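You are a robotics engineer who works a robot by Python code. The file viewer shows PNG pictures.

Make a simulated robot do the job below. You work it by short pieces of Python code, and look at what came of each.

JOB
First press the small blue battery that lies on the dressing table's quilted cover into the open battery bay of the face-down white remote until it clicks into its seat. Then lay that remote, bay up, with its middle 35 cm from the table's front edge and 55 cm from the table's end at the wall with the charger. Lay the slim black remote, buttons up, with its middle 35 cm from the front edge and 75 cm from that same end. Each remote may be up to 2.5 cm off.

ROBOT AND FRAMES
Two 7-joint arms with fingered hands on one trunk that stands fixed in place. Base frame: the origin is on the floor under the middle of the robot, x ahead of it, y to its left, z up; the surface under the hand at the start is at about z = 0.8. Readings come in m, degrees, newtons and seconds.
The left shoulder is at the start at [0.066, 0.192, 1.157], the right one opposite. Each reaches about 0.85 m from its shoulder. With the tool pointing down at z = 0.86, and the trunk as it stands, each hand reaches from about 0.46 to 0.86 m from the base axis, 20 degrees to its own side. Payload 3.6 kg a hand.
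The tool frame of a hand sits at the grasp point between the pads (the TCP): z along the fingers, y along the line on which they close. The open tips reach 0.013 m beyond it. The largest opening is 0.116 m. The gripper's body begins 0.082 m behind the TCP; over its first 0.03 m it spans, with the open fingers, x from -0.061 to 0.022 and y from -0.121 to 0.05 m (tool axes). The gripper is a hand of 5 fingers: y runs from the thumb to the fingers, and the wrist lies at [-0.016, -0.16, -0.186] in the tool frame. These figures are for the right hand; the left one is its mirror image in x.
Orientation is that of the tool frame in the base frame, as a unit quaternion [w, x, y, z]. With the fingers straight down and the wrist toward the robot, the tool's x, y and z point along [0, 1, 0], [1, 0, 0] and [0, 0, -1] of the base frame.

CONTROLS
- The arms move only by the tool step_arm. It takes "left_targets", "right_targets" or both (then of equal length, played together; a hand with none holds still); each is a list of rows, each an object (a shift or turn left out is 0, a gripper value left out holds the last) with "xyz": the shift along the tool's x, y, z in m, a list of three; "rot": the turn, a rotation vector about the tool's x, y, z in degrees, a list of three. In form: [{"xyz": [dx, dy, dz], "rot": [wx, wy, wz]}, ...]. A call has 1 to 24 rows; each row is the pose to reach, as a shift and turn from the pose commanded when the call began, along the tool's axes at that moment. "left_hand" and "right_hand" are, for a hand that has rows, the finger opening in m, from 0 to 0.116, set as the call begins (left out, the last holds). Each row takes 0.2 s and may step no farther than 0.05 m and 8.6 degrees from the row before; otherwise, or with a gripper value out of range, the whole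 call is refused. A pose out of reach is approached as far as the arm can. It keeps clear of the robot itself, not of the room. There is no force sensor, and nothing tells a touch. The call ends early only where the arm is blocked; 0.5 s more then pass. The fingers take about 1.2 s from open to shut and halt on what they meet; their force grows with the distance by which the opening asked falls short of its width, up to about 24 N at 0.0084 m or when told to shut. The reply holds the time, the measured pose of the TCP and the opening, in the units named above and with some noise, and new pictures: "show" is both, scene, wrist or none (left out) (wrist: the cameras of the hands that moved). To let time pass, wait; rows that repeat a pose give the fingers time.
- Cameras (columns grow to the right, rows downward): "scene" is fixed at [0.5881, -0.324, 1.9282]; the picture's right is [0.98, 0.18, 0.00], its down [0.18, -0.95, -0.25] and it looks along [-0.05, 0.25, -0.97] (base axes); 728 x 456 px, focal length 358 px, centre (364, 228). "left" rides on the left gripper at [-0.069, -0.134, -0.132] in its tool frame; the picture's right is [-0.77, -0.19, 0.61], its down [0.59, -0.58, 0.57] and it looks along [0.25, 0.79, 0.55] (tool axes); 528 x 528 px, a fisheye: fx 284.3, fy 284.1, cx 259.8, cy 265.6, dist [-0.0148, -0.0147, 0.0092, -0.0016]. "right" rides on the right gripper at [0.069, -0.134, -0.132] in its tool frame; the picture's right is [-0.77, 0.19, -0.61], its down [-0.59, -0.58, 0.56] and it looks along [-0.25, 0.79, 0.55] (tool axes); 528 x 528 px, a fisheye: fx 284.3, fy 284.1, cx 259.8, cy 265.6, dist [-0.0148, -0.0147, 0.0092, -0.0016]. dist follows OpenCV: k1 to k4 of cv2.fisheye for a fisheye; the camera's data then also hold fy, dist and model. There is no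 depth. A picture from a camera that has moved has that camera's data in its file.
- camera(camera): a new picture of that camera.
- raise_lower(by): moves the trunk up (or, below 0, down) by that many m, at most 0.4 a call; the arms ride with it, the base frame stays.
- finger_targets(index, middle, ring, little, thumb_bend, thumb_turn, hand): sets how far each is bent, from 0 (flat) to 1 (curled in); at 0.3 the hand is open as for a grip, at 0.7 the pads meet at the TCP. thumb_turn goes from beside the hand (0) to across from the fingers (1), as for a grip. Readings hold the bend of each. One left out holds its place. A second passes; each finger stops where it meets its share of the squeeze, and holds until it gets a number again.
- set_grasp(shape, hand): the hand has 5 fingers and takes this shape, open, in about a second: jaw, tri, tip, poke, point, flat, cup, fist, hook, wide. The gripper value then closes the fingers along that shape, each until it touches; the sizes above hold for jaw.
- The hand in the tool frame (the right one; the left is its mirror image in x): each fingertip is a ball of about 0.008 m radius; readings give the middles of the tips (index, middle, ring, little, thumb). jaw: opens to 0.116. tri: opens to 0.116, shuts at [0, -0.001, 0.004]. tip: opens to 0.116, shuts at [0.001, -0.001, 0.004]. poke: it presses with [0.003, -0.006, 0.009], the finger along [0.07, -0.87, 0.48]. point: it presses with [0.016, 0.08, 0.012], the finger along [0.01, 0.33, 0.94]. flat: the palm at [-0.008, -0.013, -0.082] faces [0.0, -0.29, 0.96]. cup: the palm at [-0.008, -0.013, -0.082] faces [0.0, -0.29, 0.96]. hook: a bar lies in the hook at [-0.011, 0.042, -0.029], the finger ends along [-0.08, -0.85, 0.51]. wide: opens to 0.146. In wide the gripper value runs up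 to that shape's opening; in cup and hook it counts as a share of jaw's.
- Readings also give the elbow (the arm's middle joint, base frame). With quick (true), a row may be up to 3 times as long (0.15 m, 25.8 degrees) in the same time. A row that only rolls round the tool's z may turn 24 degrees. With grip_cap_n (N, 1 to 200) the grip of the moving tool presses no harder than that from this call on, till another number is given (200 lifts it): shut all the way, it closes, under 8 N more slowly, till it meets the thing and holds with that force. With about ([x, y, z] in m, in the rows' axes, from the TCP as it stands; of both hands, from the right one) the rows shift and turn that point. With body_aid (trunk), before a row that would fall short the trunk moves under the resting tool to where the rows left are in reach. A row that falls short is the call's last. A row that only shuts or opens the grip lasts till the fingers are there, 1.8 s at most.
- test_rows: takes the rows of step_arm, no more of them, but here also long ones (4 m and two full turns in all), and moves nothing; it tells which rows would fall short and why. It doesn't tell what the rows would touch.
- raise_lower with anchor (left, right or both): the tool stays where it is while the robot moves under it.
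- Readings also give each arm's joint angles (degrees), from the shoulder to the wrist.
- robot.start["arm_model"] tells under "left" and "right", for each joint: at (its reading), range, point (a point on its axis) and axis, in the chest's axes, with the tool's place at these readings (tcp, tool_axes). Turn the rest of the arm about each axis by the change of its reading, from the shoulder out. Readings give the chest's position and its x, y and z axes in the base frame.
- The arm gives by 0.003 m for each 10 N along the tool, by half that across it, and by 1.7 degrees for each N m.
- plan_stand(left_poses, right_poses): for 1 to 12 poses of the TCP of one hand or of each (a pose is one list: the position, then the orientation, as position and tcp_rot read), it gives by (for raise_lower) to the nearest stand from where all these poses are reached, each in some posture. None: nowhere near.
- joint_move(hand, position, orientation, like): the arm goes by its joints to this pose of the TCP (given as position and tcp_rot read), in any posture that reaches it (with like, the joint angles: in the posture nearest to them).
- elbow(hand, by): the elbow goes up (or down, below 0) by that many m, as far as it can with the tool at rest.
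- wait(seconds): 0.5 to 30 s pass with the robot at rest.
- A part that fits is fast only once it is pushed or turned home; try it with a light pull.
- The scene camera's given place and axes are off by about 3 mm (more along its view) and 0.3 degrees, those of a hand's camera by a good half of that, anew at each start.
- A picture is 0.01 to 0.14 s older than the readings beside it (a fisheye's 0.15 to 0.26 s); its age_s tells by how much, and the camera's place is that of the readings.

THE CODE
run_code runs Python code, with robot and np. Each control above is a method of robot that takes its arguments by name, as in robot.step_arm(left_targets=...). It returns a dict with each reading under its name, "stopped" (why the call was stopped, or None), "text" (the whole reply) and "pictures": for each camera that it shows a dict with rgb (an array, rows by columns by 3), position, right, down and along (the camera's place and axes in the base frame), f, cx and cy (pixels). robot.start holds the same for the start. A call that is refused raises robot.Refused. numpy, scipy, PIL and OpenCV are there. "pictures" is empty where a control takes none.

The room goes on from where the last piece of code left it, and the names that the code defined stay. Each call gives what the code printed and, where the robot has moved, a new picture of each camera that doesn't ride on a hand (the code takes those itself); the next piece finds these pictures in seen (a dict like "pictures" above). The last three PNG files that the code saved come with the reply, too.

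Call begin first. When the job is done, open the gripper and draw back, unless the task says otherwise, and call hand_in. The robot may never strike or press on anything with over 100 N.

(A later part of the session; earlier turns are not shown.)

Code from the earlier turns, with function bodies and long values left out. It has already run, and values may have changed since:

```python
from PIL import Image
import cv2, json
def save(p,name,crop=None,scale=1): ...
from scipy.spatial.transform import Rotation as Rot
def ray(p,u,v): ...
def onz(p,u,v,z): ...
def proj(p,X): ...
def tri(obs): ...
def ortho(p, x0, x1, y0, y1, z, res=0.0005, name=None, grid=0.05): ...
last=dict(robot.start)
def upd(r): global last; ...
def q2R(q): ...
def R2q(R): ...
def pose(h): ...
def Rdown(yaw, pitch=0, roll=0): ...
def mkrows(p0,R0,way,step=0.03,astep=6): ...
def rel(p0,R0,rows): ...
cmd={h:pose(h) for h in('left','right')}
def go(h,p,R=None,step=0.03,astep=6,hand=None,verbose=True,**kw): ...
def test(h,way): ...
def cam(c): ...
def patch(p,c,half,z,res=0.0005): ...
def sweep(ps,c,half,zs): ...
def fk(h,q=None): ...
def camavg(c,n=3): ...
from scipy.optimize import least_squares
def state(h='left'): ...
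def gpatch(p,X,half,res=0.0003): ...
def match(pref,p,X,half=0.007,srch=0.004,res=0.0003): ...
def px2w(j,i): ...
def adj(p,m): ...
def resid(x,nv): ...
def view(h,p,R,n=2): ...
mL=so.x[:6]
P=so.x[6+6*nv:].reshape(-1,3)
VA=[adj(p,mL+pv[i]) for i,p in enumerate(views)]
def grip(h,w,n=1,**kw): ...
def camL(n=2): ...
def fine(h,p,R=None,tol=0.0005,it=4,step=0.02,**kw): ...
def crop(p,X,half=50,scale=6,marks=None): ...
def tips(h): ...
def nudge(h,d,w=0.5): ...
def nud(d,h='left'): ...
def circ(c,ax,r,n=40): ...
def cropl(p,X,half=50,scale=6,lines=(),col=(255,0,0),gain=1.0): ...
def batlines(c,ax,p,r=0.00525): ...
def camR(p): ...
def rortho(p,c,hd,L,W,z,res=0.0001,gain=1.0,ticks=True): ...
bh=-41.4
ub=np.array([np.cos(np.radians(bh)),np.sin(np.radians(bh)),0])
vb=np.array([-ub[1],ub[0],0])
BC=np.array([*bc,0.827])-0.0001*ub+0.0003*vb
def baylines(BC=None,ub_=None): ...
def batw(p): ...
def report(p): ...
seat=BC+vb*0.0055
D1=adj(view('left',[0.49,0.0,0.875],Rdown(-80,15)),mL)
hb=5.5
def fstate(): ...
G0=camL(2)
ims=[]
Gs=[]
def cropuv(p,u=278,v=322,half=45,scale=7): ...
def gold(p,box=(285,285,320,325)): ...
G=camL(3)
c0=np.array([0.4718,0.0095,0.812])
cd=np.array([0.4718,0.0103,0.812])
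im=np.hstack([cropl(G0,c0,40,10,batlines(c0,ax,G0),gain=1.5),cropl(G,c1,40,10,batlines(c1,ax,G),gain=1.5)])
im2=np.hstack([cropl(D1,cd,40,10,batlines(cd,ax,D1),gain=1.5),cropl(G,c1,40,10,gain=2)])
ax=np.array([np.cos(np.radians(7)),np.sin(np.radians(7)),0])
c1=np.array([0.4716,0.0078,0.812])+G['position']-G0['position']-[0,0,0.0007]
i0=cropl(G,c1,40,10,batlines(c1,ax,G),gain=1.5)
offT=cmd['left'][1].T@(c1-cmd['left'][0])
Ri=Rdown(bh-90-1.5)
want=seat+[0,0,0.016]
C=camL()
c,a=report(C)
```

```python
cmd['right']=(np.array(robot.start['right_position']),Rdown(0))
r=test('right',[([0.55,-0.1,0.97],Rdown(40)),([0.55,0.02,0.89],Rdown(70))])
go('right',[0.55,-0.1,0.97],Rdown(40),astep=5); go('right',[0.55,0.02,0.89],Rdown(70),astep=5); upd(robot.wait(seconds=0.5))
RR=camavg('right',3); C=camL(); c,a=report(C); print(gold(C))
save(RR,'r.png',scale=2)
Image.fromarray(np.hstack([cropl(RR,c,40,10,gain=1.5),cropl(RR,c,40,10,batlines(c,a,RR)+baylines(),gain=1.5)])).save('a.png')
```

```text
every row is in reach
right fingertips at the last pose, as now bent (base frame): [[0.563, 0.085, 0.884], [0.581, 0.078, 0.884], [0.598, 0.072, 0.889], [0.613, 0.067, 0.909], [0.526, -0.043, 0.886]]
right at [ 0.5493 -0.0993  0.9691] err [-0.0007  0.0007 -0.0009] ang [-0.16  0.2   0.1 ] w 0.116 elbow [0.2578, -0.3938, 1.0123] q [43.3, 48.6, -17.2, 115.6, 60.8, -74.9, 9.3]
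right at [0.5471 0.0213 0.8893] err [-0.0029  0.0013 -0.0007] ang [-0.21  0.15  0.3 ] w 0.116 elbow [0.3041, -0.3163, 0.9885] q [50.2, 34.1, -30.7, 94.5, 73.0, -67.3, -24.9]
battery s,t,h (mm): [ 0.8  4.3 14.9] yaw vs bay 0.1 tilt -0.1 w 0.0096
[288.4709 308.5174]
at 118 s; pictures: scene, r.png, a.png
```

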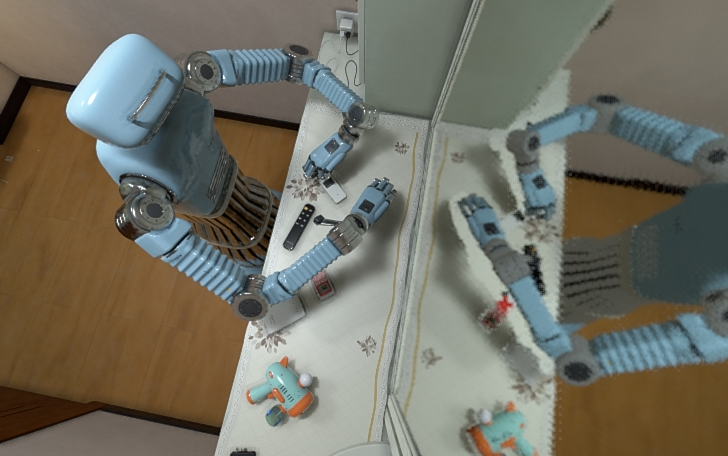

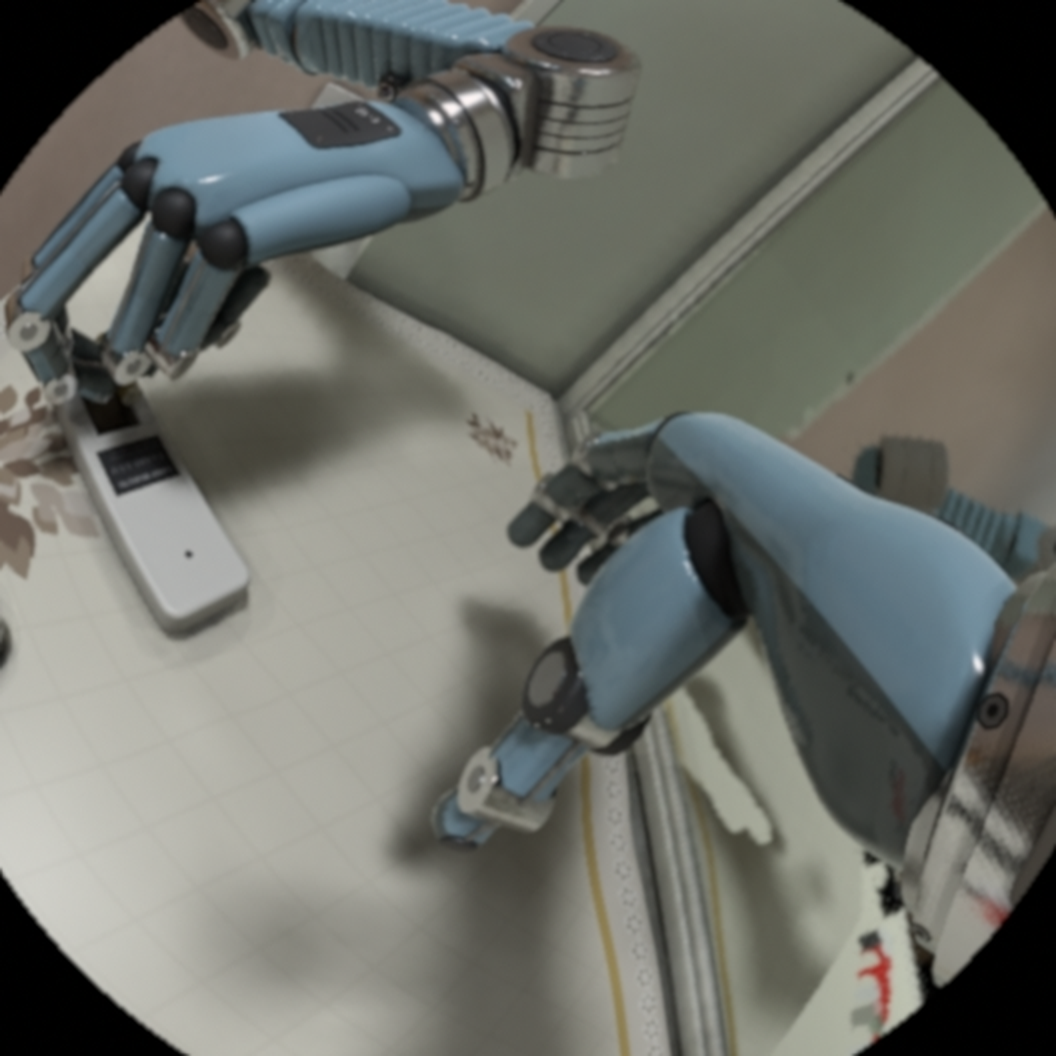

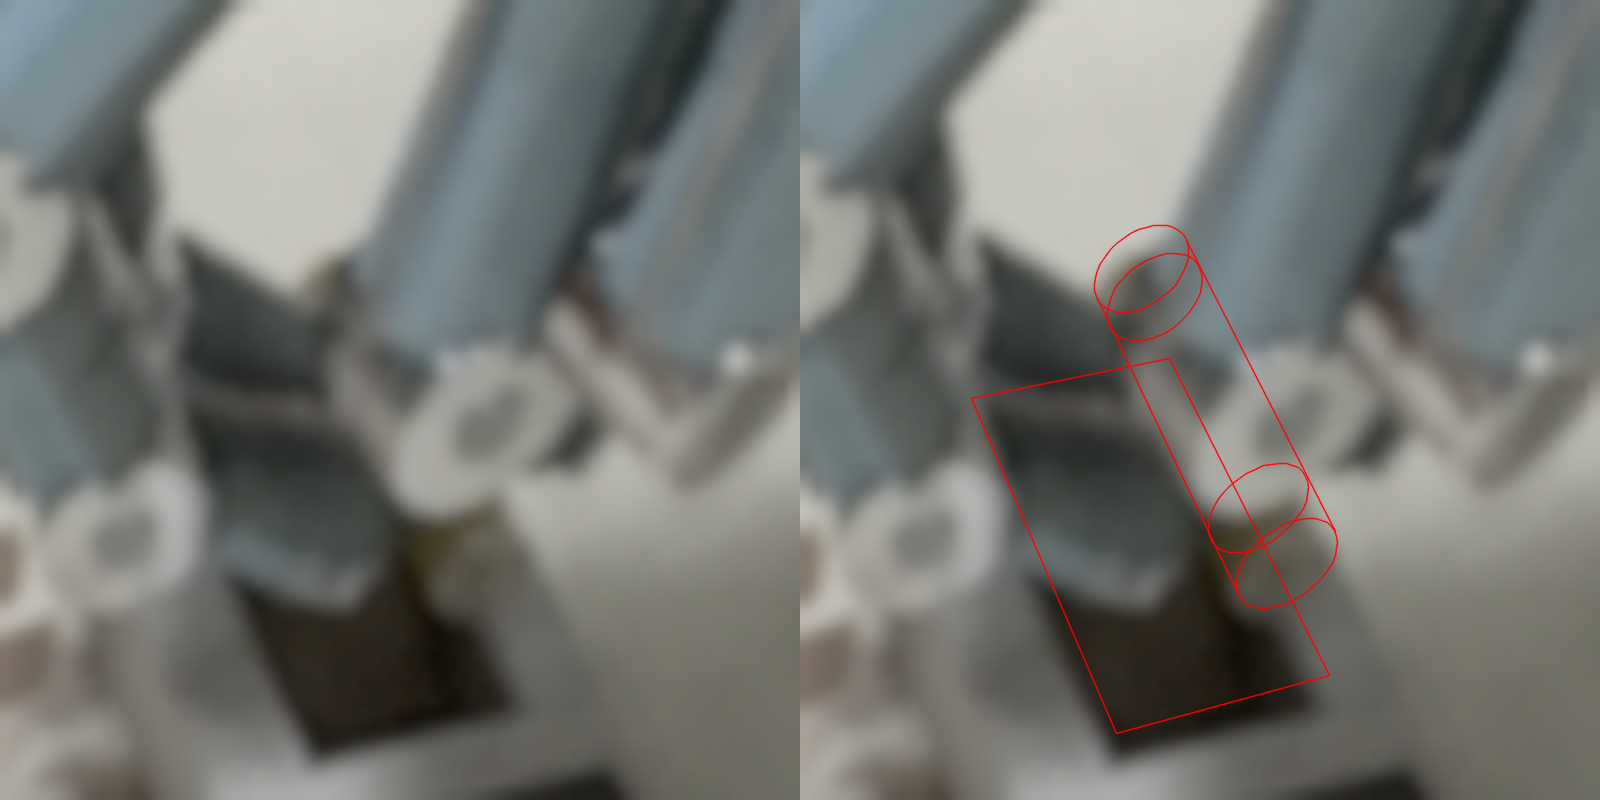

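```python
def shift(p,ref=None,idx=(2,3,6,7)):
    ref=VA[4] if ref is None else ref; out=[]
    for k in idx:
        uv,sc=match(ref,p,P[k],half=0.004,srch=0.004)
        if sc>0.85: d=onz(p,*uv,P[k][2])-P[k]; out.append([d@ub,d@vb])
    return np.array(out)
print(shift(C)*1000)
Ri=Rdown(bh-90-0.5)
def servo(s,t,h,it=3,tol=0.0006):
    for i in range(it+1):
        C=camL(); c,a=report(C); sh=shift(C); sh=np.median(sh,0) if len(sh) else np.zeros(2)
        e=BC+ub*(s+sh[0])+vb*(t+sh[1])+[0,0,h]-c; print('  shift',sh*1000,'err',np.array([e@ub,e@vb,e[2]])*1000,gold(C))
        if (abs(e@ub)<tol and abs(e@vb)<1.5*tol and abs(e[2])<1.5*tol) or i==it: break
        go('left',cmd['left'][0]+e*(1 if np.linalg.norm(e)>0.003 else 0.7),Ri,step=0.003,verbose=False); upd(robot.wait(seconds=0.6))
    return C,c,a
C,c,a=servo(0,0.0047,0.009,it=2)
C,c,a=servo(0,0.0047,0.0058,it=4)
RR=camavg('right',3)
Image.fromarray(np.hstack([cropl(C,c,50,8,batlines(c,a,C)+baylines(),gain=1.5),cropl(RR,c,40,10,gain=1.7)])).save('a.png')
```

```text
[[-0.2959  1.2049]
 [ 0.0942  1.2576]
 [-0.8427  1.1284]]
battery s,t,h (mm): [ 0.8  4.3 14.9] yaw vs bay 0.1 tilt -0.1 w 0.0096
  shift [-0.2824  1.209 ] err [-1.0378  1.5961 -5.8986] [288.375  308.4821]
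battery s,t,h (mm): [-0.8  5.2 11.2] yaw vs bay 1.2 tilt -0.2 w 0.0096
  shift [-0.0023  0.0575] err [ 0.7708 -0.3944 -2.2194] [288.2018 308.1053]
battery s,t,h (mm): [-0.   5.2  9.1] yaw vs bay 1.1 tilt -0.1 w 0.0096
  shift [-0.1493  0.0251] err [-0.1271 -0.4859 -0.1242] [288.2488 308.2289]
battery s,t,h (mm): [-0.   5.2  9.1] yaw vs bay 1.1 tilt -0.1 w 0.0096
  shift [-0.1581  0.0127] err [-0.1359 -0.4983 -3.3242] [288.0152 307.8182]
battery s,t,h (mm): [0.2 3.3 6.2] yaw vs bay 1.1 tilt -0.1 w 0.0096
  shift [-0.3739 -1.0993] err [-0.5341  0.2787 -0.3556] [288.0781 307.8203]
at 122 s; pictures: scene, a.png
```

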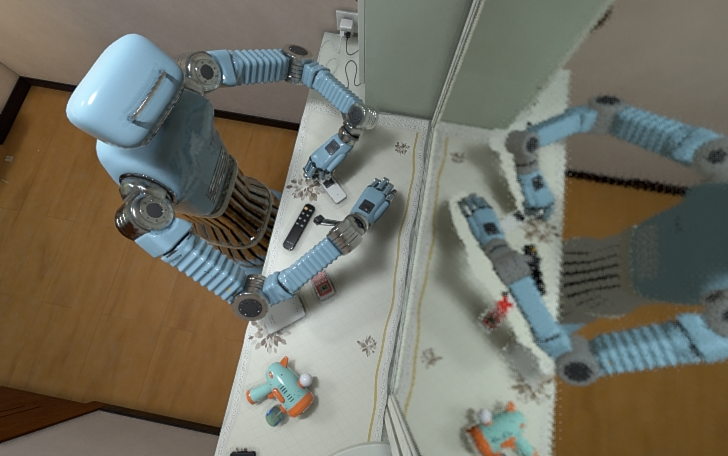

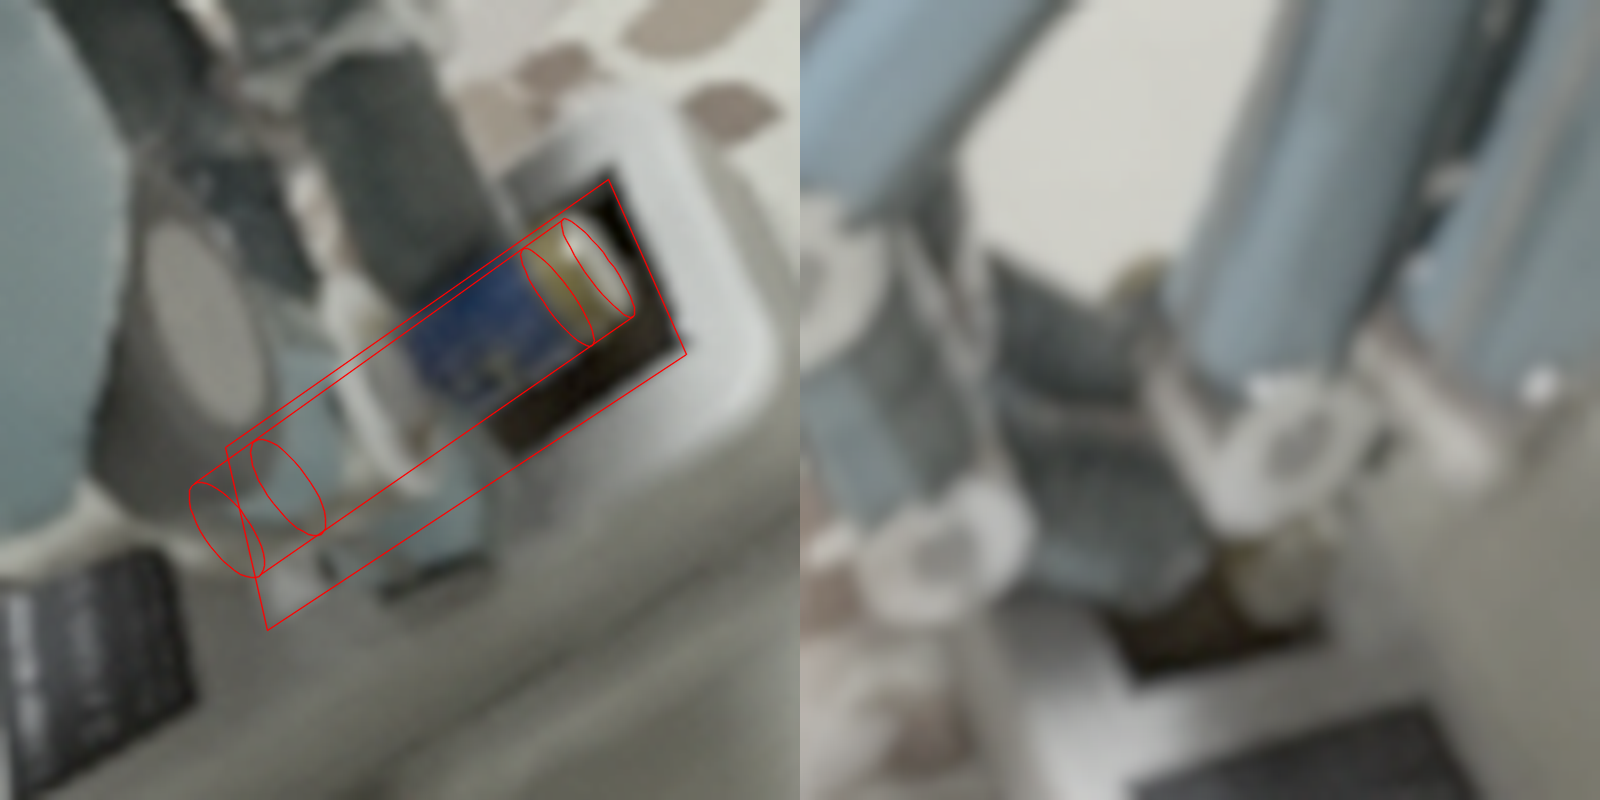

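```python
C,c,a=servo(0,0.0049,0.0048,it=3,tol=0.0005)
grip('left',0.016); upd(robot.wait(seconds=0.8)); fstate()
C=camL(); RR=camavg('right',3)
Image.fromarray(np.hstack([cropl(C,BC,50,8,gain=1.5),cropl(RR,BC,40,10,gain=1.7)])).save('a.png')
```

```text
battery s,t,h (mm): [0.2 3.3 6.2] yaw vs bay 1.1 tilt -0.1 w 0.0096
  shift [-0.3739 -1.0891] err [-0.5342  0.489  -1.3556] [287.8636 307.474 ]
battery s,t,h (mm): [-1.   6.1  6. ] yaw vs bay 1.1 tilt -0.2 w 0.0096
  shift [-0.7557  0.6176] err [ 0.2335 -0.5505 -1.2226] [288.0938 307.7292]
battery s,t,h (mm): [-0.6  5.9  5.1] yaw vs bay 1.2 tilt -0.2 w 0.0096
  shift [-0.4758  0.0586] err [ 0.1559 -0.9366 -0.2666] [288.0189 307.6604]
battery s,t,h (mm): [1.5 4.4 5.8] yaw vs bay 1.2 tilt -0.1 w 0.0096
  shift [ 1.7547 -2.1747] err [ 0.283  -1.7032 -0.9526] [288.024  307.6587]
t 127.0 w 0.0142 [0.65, 0.65, 0.95, 0.96, 0.65, 1.0] [[-0.0094, 0.0149, 0.0049], [0.0091, 0.0152, 0.0041], [0.0017, -0.0167, 0.0039]]
at 128 s; pictures: scene, a.png
```

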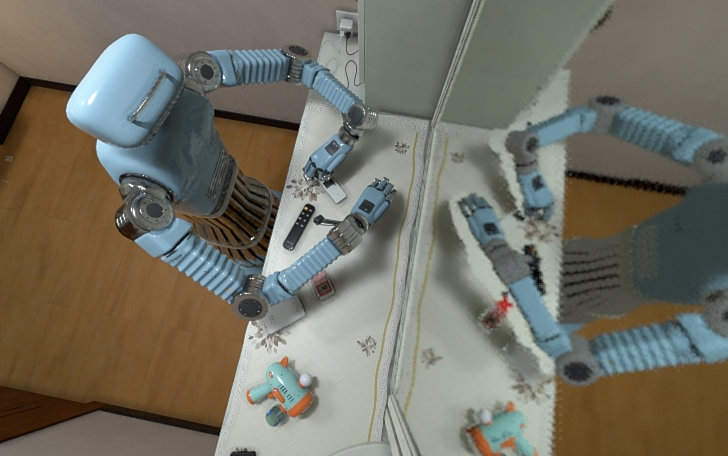

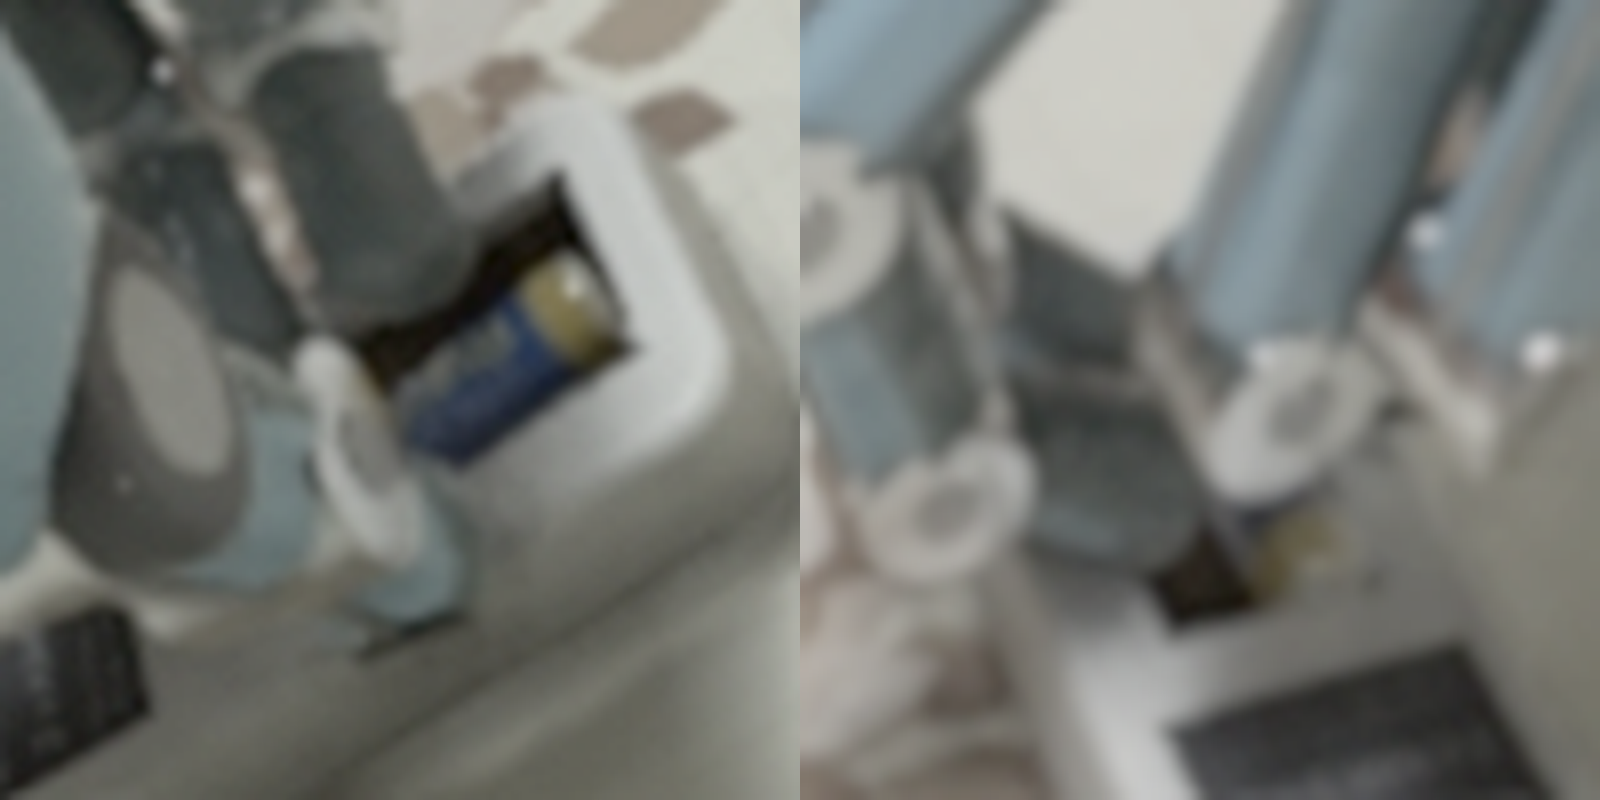

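```python
go('left',cmd['left'][0]+[0,0,0.03],step=0.006,verbose=False)
E1=adj(view('left',[0.39,0.10,0.875],Rdown(-131,0)),mL)
RR=camavg('right',3)
E2=adj(view('left',[0.41,0.09,0.875],Rdown(-95,20)),mL)
Image.fromarray(np.vstack([np.hstack([cropl(E1,BC,45,9,gain=1.5),cropl(E2,BC,45,9,gain=1.5)]),np.hstack([cropl(RR,BC,45,9,gain=1.5),cropl(camavg('right',3),BC,45,9,gain=1.5)])])).save('a.png')
print(shift(E1,idx=range(9))*1000,shift(E2,idx=range(9))*1000)
```

```text
left [0.3886 0.0981 0.8749] err [-0.0014 -0.0019 -0.0001] ang [ 0.04  0.11 -0.11] w 0.0143 chest [0.0356, -0.0003, 1.1571]
left [0.4092 0.0887 0.8759] err [-0.0008 -0.0013  0.0009] ang [ 0.17 -0.03 -0.12] w 0.0143 chest [0.0356, -0.0003, 1.1571]
[[-0.4344 -1.4453]
 [-0.8245 -1.8018]
 [-0.6461 -1.7763]
 [-0.8585 -1.3681]
 [-0.5191 -1.0245]
 [-0.8939 -1.2429]
 [-0.8481 -0.7896]] [[ 1.3011 -0.8583]
 [ 1.1694 -1.0655]
 [ 1.0416 -1.3964]
 [ 0.8829 -1.3738]
 [ 0.5581 -1.0847]
 [ 1.0303 -1.0639]
 [ 0.8224 -0.8453]]
at 136 s; pictures: scene, a.png
```

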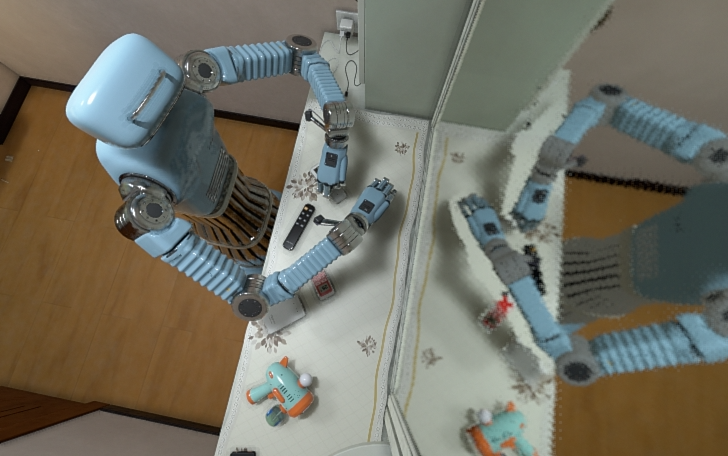

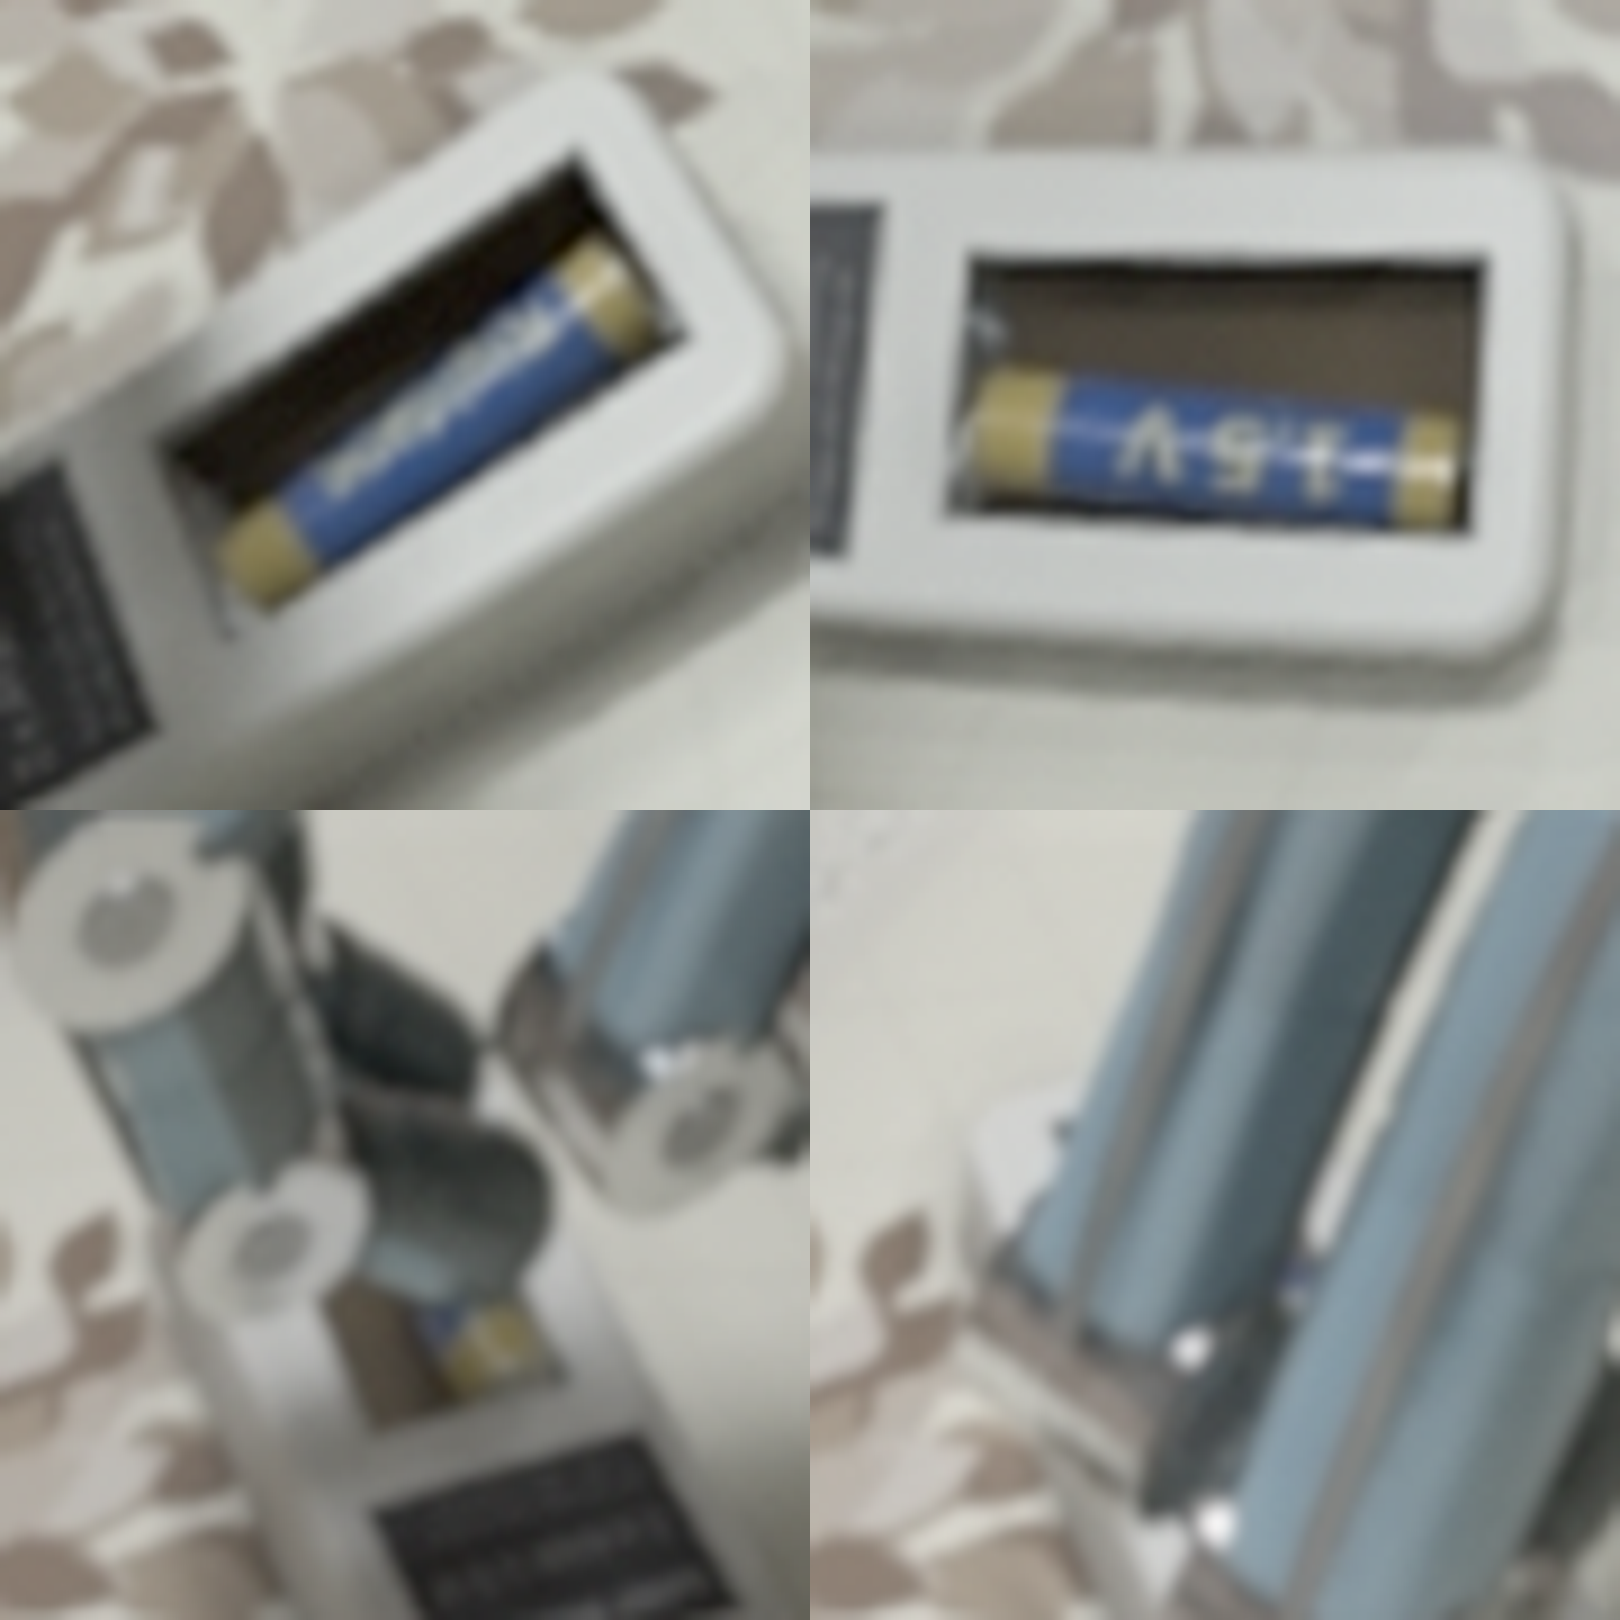

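```python
from scipy.optimize import minimize
def relcam(p,ref=None,idx=range(9),srch=0.005):
    # camera re-posed so that the remote is at its first place (planar shift + yaw + height)
    ref=VA[4] if ref is None else ref; q=p
    for it in range(2):
        ob=[]
        for k in idx:
            uv,sc=match(ref,q,P[k],half=0.004,srch=srch)
            if sc>0.8: ob.append((P[k],uv))
        def mk(x):
            R=Rot.from_rotvec([0,0,x[3]]).as_matrix(); r=dict(q); r['position']=BC+R@(q['position']-BC)+x[:3]
            for k in('right','down','along'): r[k]=R@q[k]
            return r
        so=least_squares(lambda x:np.concatenate([(proj(mk(x),X)[0]-uv)/0.3 for X,uv in ob]+[[x[2]/0.0007]]),np.zeros(4),loss='soft_l1',x_scale=0.001)
        q=mk(so.x)
    return q
def rays_box(p,X,half):
    u,v=proj(p,X)[0].round().astype(int); ss=3
    g=(np.arange(2*half*ss)+0.5)/ss-0.5
    U,V=np.meshgrid(u-half+g,v-half+g)
    K=np.array([[p['f'],0,p['cx']],[0,p['fy'],p['cy']],[0,0,1.]])
    n=cv2.fisheye.undistortPoints(np.stack([U.ravel(),V.ravel()],-1)[None].astype(np.float64),K,np.array(p['dist'],float))[0]
    d=np.c_[n,np.ones(len(n))]@camR(p).T; d/=np.linalg.norm(d,axis=1)[:,None]
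    rgb=np.asarray(p['rgb'],float)[v-half:v+half,u-half:u+half]
    return d,rgb,ss,half
def render(p,rb,x,r=0.00525):
    d,rgb,ss,half=rb; c=BC+ub*x[0]+vb*x[1]+[0,0,x[2]]; a=ub+vb*x[3]+np.array([0,0,x[4]]); a/=np.linalg.norm(a)
    o=p['position']-c; dp=d-np.outer(d@a,a); op=o-(o@a)*a
    A=(dp*dp).sum(1); Bq=dp@op; disc=Bq**2-A*(op@op-r*r); t=(-Bq-np.sqrt(np.maximum(disc,0)))/A
    X=p['position']+d*t[:,None]; s=(X-c)@a
    tr=(BC[2]-p['position'][2])/d[:,2]; Y=p['position']+d*tr[:,None]-BC
    vis=(disc>0)&((X[:,2]>BC[2])|((abs(Y@ub)<0.0236)&(abs(Y@vb)<0.0116)))
    blue=vis&(s>-0.0168)&(s<0.0143); gl=vis&~blue&(abs(s)<0.0212)
    f=lambda m: cv2.GaussianBlur(cv2.resize(m.reshape(2*half*ss,-1).astype(np.float32),(2*half,2*half),interpolation=cv2.INTER_AREA),(0,0),0.9)
    return f(blue),f(gl)
def fitbat(ps,x0=(0,0.005,-0.003,-0.04,0)):
    rbs=[rays_box(p,BC,42) for p in ps]; data=[]
    for rb in rbs:
        rgb=rb[1]; br=rgb.sum(2)+40
        b=np.clip(((rgb[...,2]-rgb[...,0])/br-0.02)/0.12,0,1); g=np.clip((((rgb[...,0]+rgb[...,1])/2-rgb[...,2])/br-0.085)/0.06,0,1)
        data.append((b,g))
    sc=np.array([0.001,0.001,0.001,0.03,0.03])
    def loss(y):
        L=0
        for p,rb,(b,g) in zip(ps,rbs,data):
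            mb,mg=render(p,rb,y*sc); L+=((mb*0.8-b)**2).sum()+((mg*0.8-g)**2).sum()
        return L
    y0=np.array(x0)/sc
    so=minimize(loss,y0,method='Nelder-Mead',options=dict(initial_simplex=np.vstack([y0,y0+np.eye(5)]),xatol=0.02,fatol=0.05,maxfev=500))
    x=so.x*sc; print('s,t,h mm',(x[:3]*1000).round(2),'yaw,tilt deg',np.degrees(x[3:]).round(1),'loss',so.fun)
    c=BC+ub*x[0]+vb*x[1]+[0,0,x[2]]; a=ub+vb*x[3]+np.array([0,0,x[4]])
    return x,c,a
E1r,E2r=relcam(E1),relcam(E2)
x,c,a=fitbat([E1r,E2r])
Image.fromarray(np.hstack([cropl(p,BC,45,10,batlines(c,a,p)+baylines(),gain=1.5) for p in (E1r,E2r)])).save('a.png')
print(E1r['position']-E1['position'],E2r['position']-E2['position'])
```

```text
s,t,h mm [-0.26  4.88 -4.62] yaw,tilt deg [-4.6  2.8] loss 202.90007396802906
[0.0026 0.0005 0.0002] [0.0004 0.0017 0.    ]
at 136 s; pictures: a.png
```

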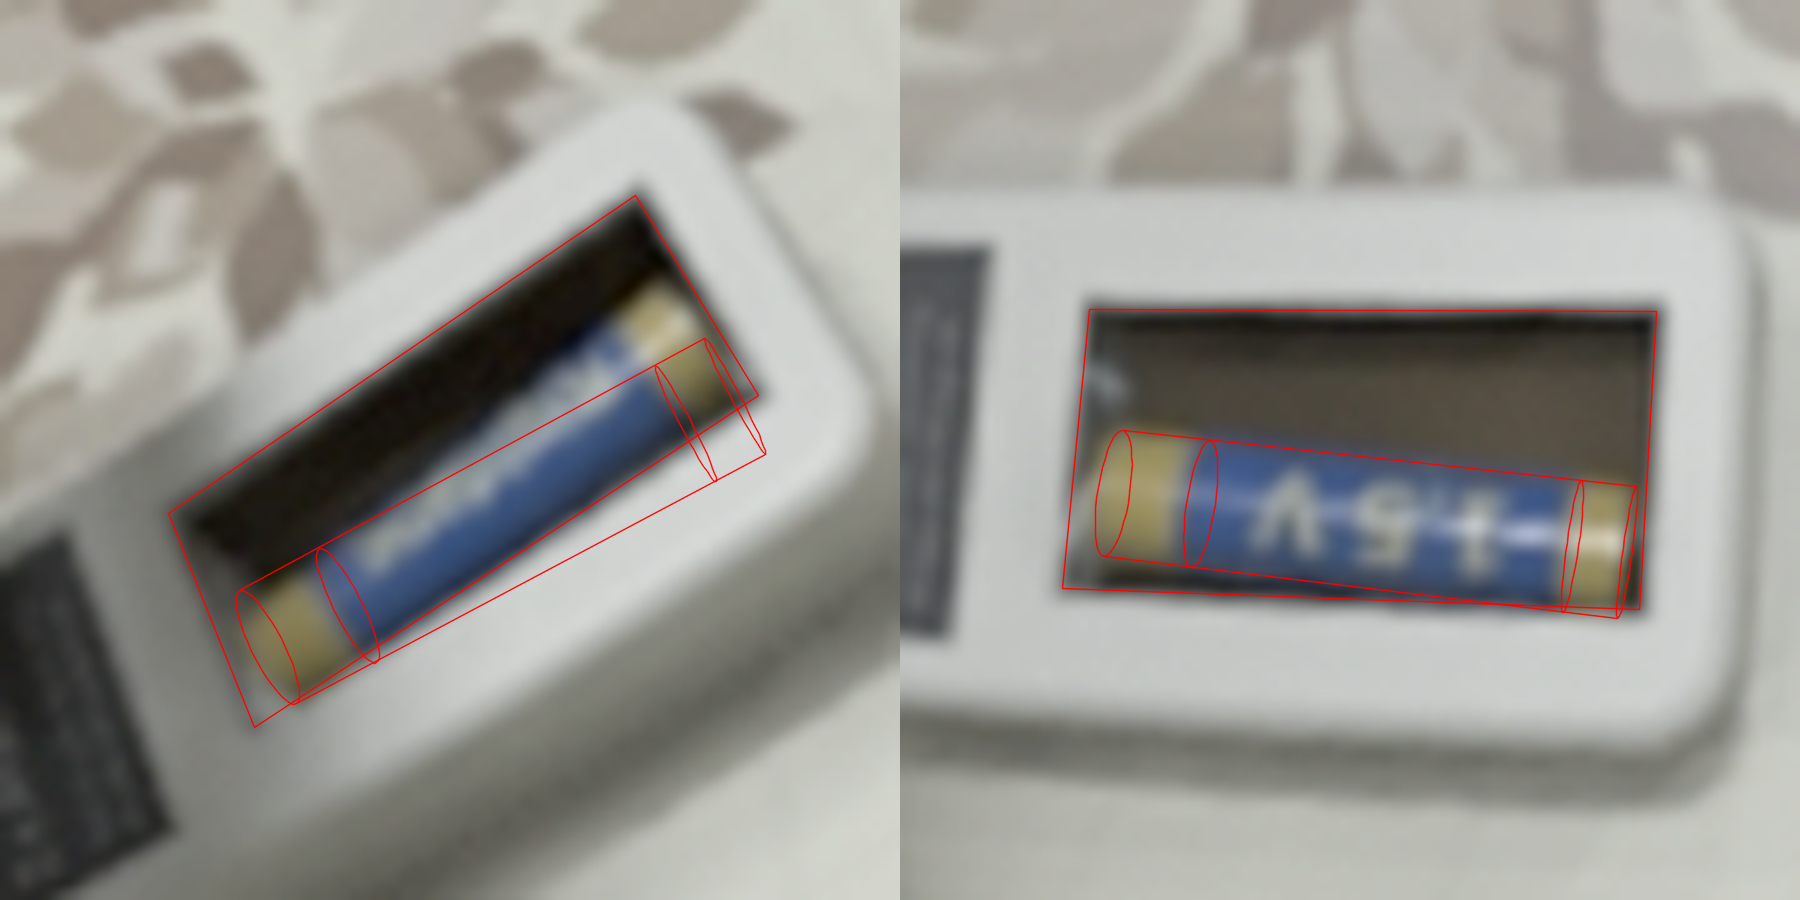

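```python
E3=adj(view('left',[0.40,0.14,0.86],Rdown(-125,-10)),mL)
RR=camavg('right',3)
E3r=relcam(E3)
def fitbat(ps,x0=(0,0.005,-0.003,-0.04,0)):
    rbs=[rays_box(p,BC,42) for p in ps]; data=[]
    for rb in rbs:
        rgb=rb[1]; br=rgb.sum(2)+40
        b=np.clip(((rgb[...,2]-rgb[...,0])/br-0.02)/0.12,0,1); g=np.clip((((rgb[...,0]+rgb[...,1])/2-rgb[...,2])/br-0.085)/0.06,0,1)
        m=((b>0.4)|(g>0.4)).astype(np.uint8); m=cv2.morphologyEx(m,cv2.MORPH_OPEN,np.ones((2,2)))
        n,lab,st,_=cv2.connectedComponentsWithStats(cv2.dilate(m,np.ones((5,5)))); k=1+np.argmax(st[1:,4]); keep=(lab==k)
        pts=np.argwhere((np.maximum(b,g)>0.3)&keep)[:,::-1]; hull=np.zeros(m.shape,np.uint8); cv2.fillConvexPoly(hull,cv2.convexHull(pts.astype(np.int32)),1)
        data.append((cv2.GaussianBlur(hull.astype(np.float32),(0,0),0.9),g*keep))
    sc=np.array([0.001,0.001,0.001,0.03,0.03])
    def loss(y):
        L=0
        for p,rb,(hl,g) in zip(ps,rbs,data):
            mb,mg=render(p,rb,y*sc); L+=((mb+mg-hl)**2).sum()+0.5*((mg*0.8-g)**2).sum()
        return L
    y0=np.array(x0)/sc
    for it in range(2):
        so=minimize(loss,y0,method='Nelder-Mead',options=dict(initial_simplex=np.vstack([y0,y0+np.eye(5)]),xatol=0.02,fatol=0.05,maxfev=400)); y0=so.x
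    x=so.x*sc; print('s,t,h mm',(x[:3]*1000).round(2),'yaw,tilt deg',np.degrees(x[3:]).round(1),'loss',so.fun)
    c=BC+ub*x[0]+vb*x[1]+[0,0,x[2]]; a=ub+vb*x[3]+np.array([0,0,x[4]])
    return x,c,a
x,c,a=fitbat([E2r,E3r])
RRr=relcam(RR,srch=0.007)
ims=[cropl(p,BC,45,9,batlines(c,a,p)+baylines(),gain=1.5) for p in (E1r,E2r,E3r,RRr)]
Image.fromarray(np.vstack([np.hstack(ims[:2]),np.hstack(ims[2:])])).save('a.png')
```

```text
left [0.3983 0.1393 0.8589] err [-0.0017 -0.0007 -0.0011] ang [-0.1   0.01  0.06] w 0.0143 chest [0.0356, -0.0003, 1.1571]
s,t,h mm [-1.63  5.05  0.49] yaw,tilt deg [-4.4  0.7] loss 74.47604224413627
at 142 s; pictures: scene, a.png
```

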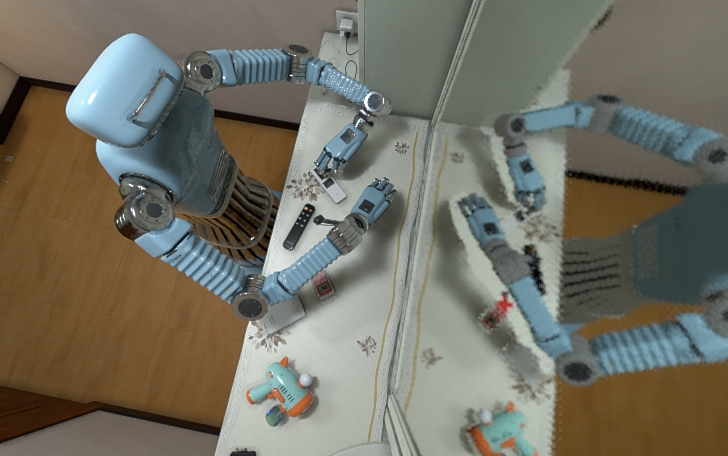

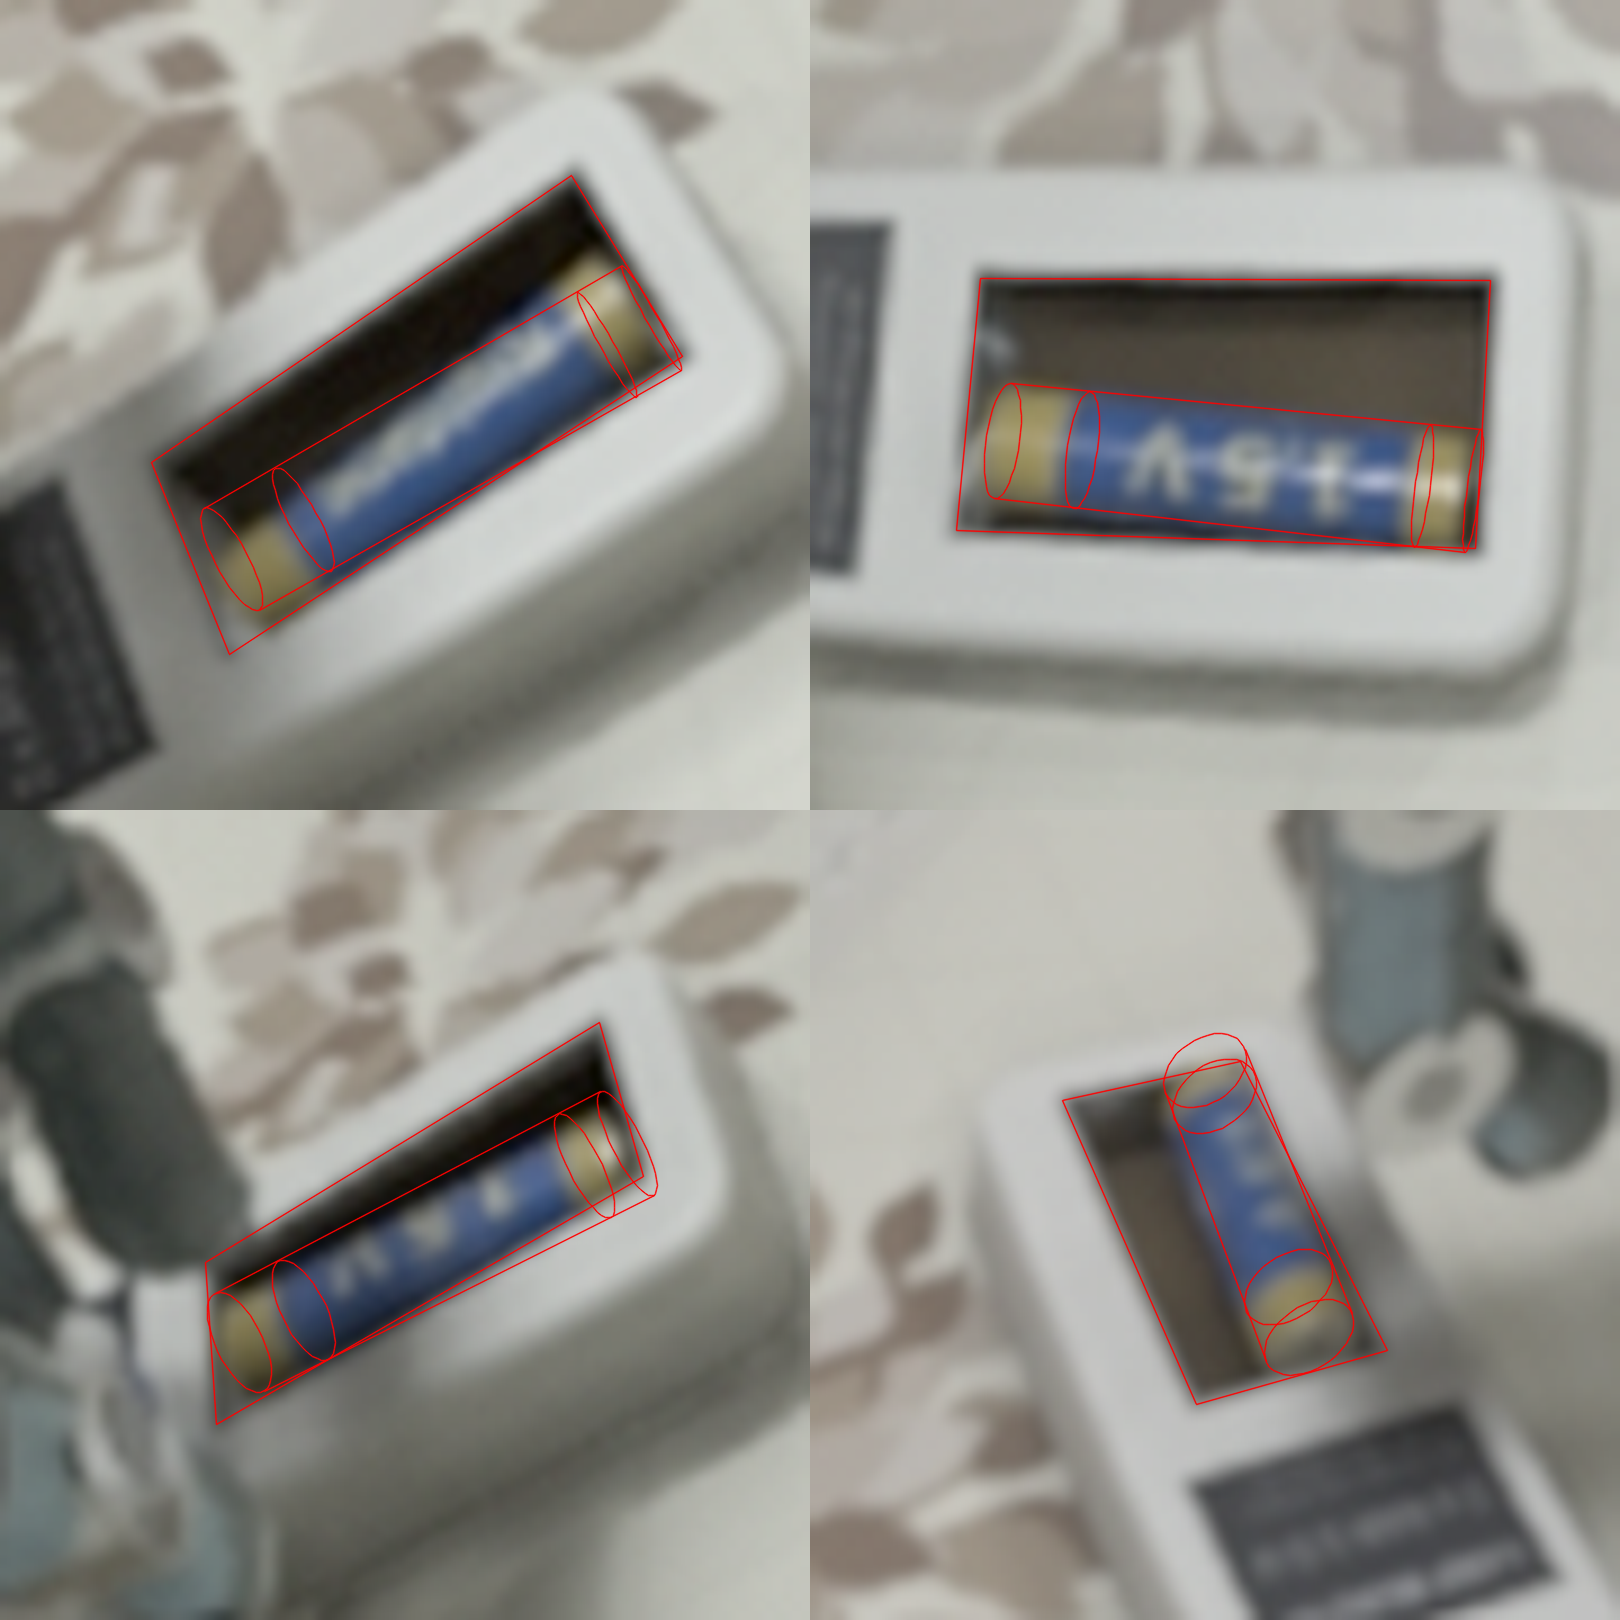

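```python
go('left',[0.40,0.10,0.885],Rdown(-120,5),verbose=False)
r=upd(robot.set_grasp(shape='poke',hand='left')); print(last['left_bend'],last['left_fingertips'],last['left_width'])
ims=[]
for i in range(4):
    upd(robot.wait(seconds=1.5)); F=camL(1); RR=cam('right'); ims.append(np.vstack([cropl(F,BC,38,6,gain=1.5),cropl(RR,BC,38,6,gain=1.5)]))
Image.fromarray(np.hstack(ims)).save('a.png'); save(F,'l.png',scale=2); print(last['left_fingertips'])
```

```text
[0.71, 0.89, 0.91, 0.92, 0.35, 0.96] [[-0.0027, 0.004, 0.0061], [0.0091, -0.0192, -0.0347], [0.025, -0.0265, -0.0428], [0.0391, -0.0281, -0.0519], [-0.0098, -0.0043, -0.039]] 0.0003
[[-0.0033, 0.0002, 0.0052], [0.009, -0.02, -0.0393], [0.0256, -0.0257, -0.0512], [0.0384, -0.0292, -0.0602], [-0.0072, -0.0081, -0.0408]]
at 155 s; pictures: scene, a.png, l.png
```

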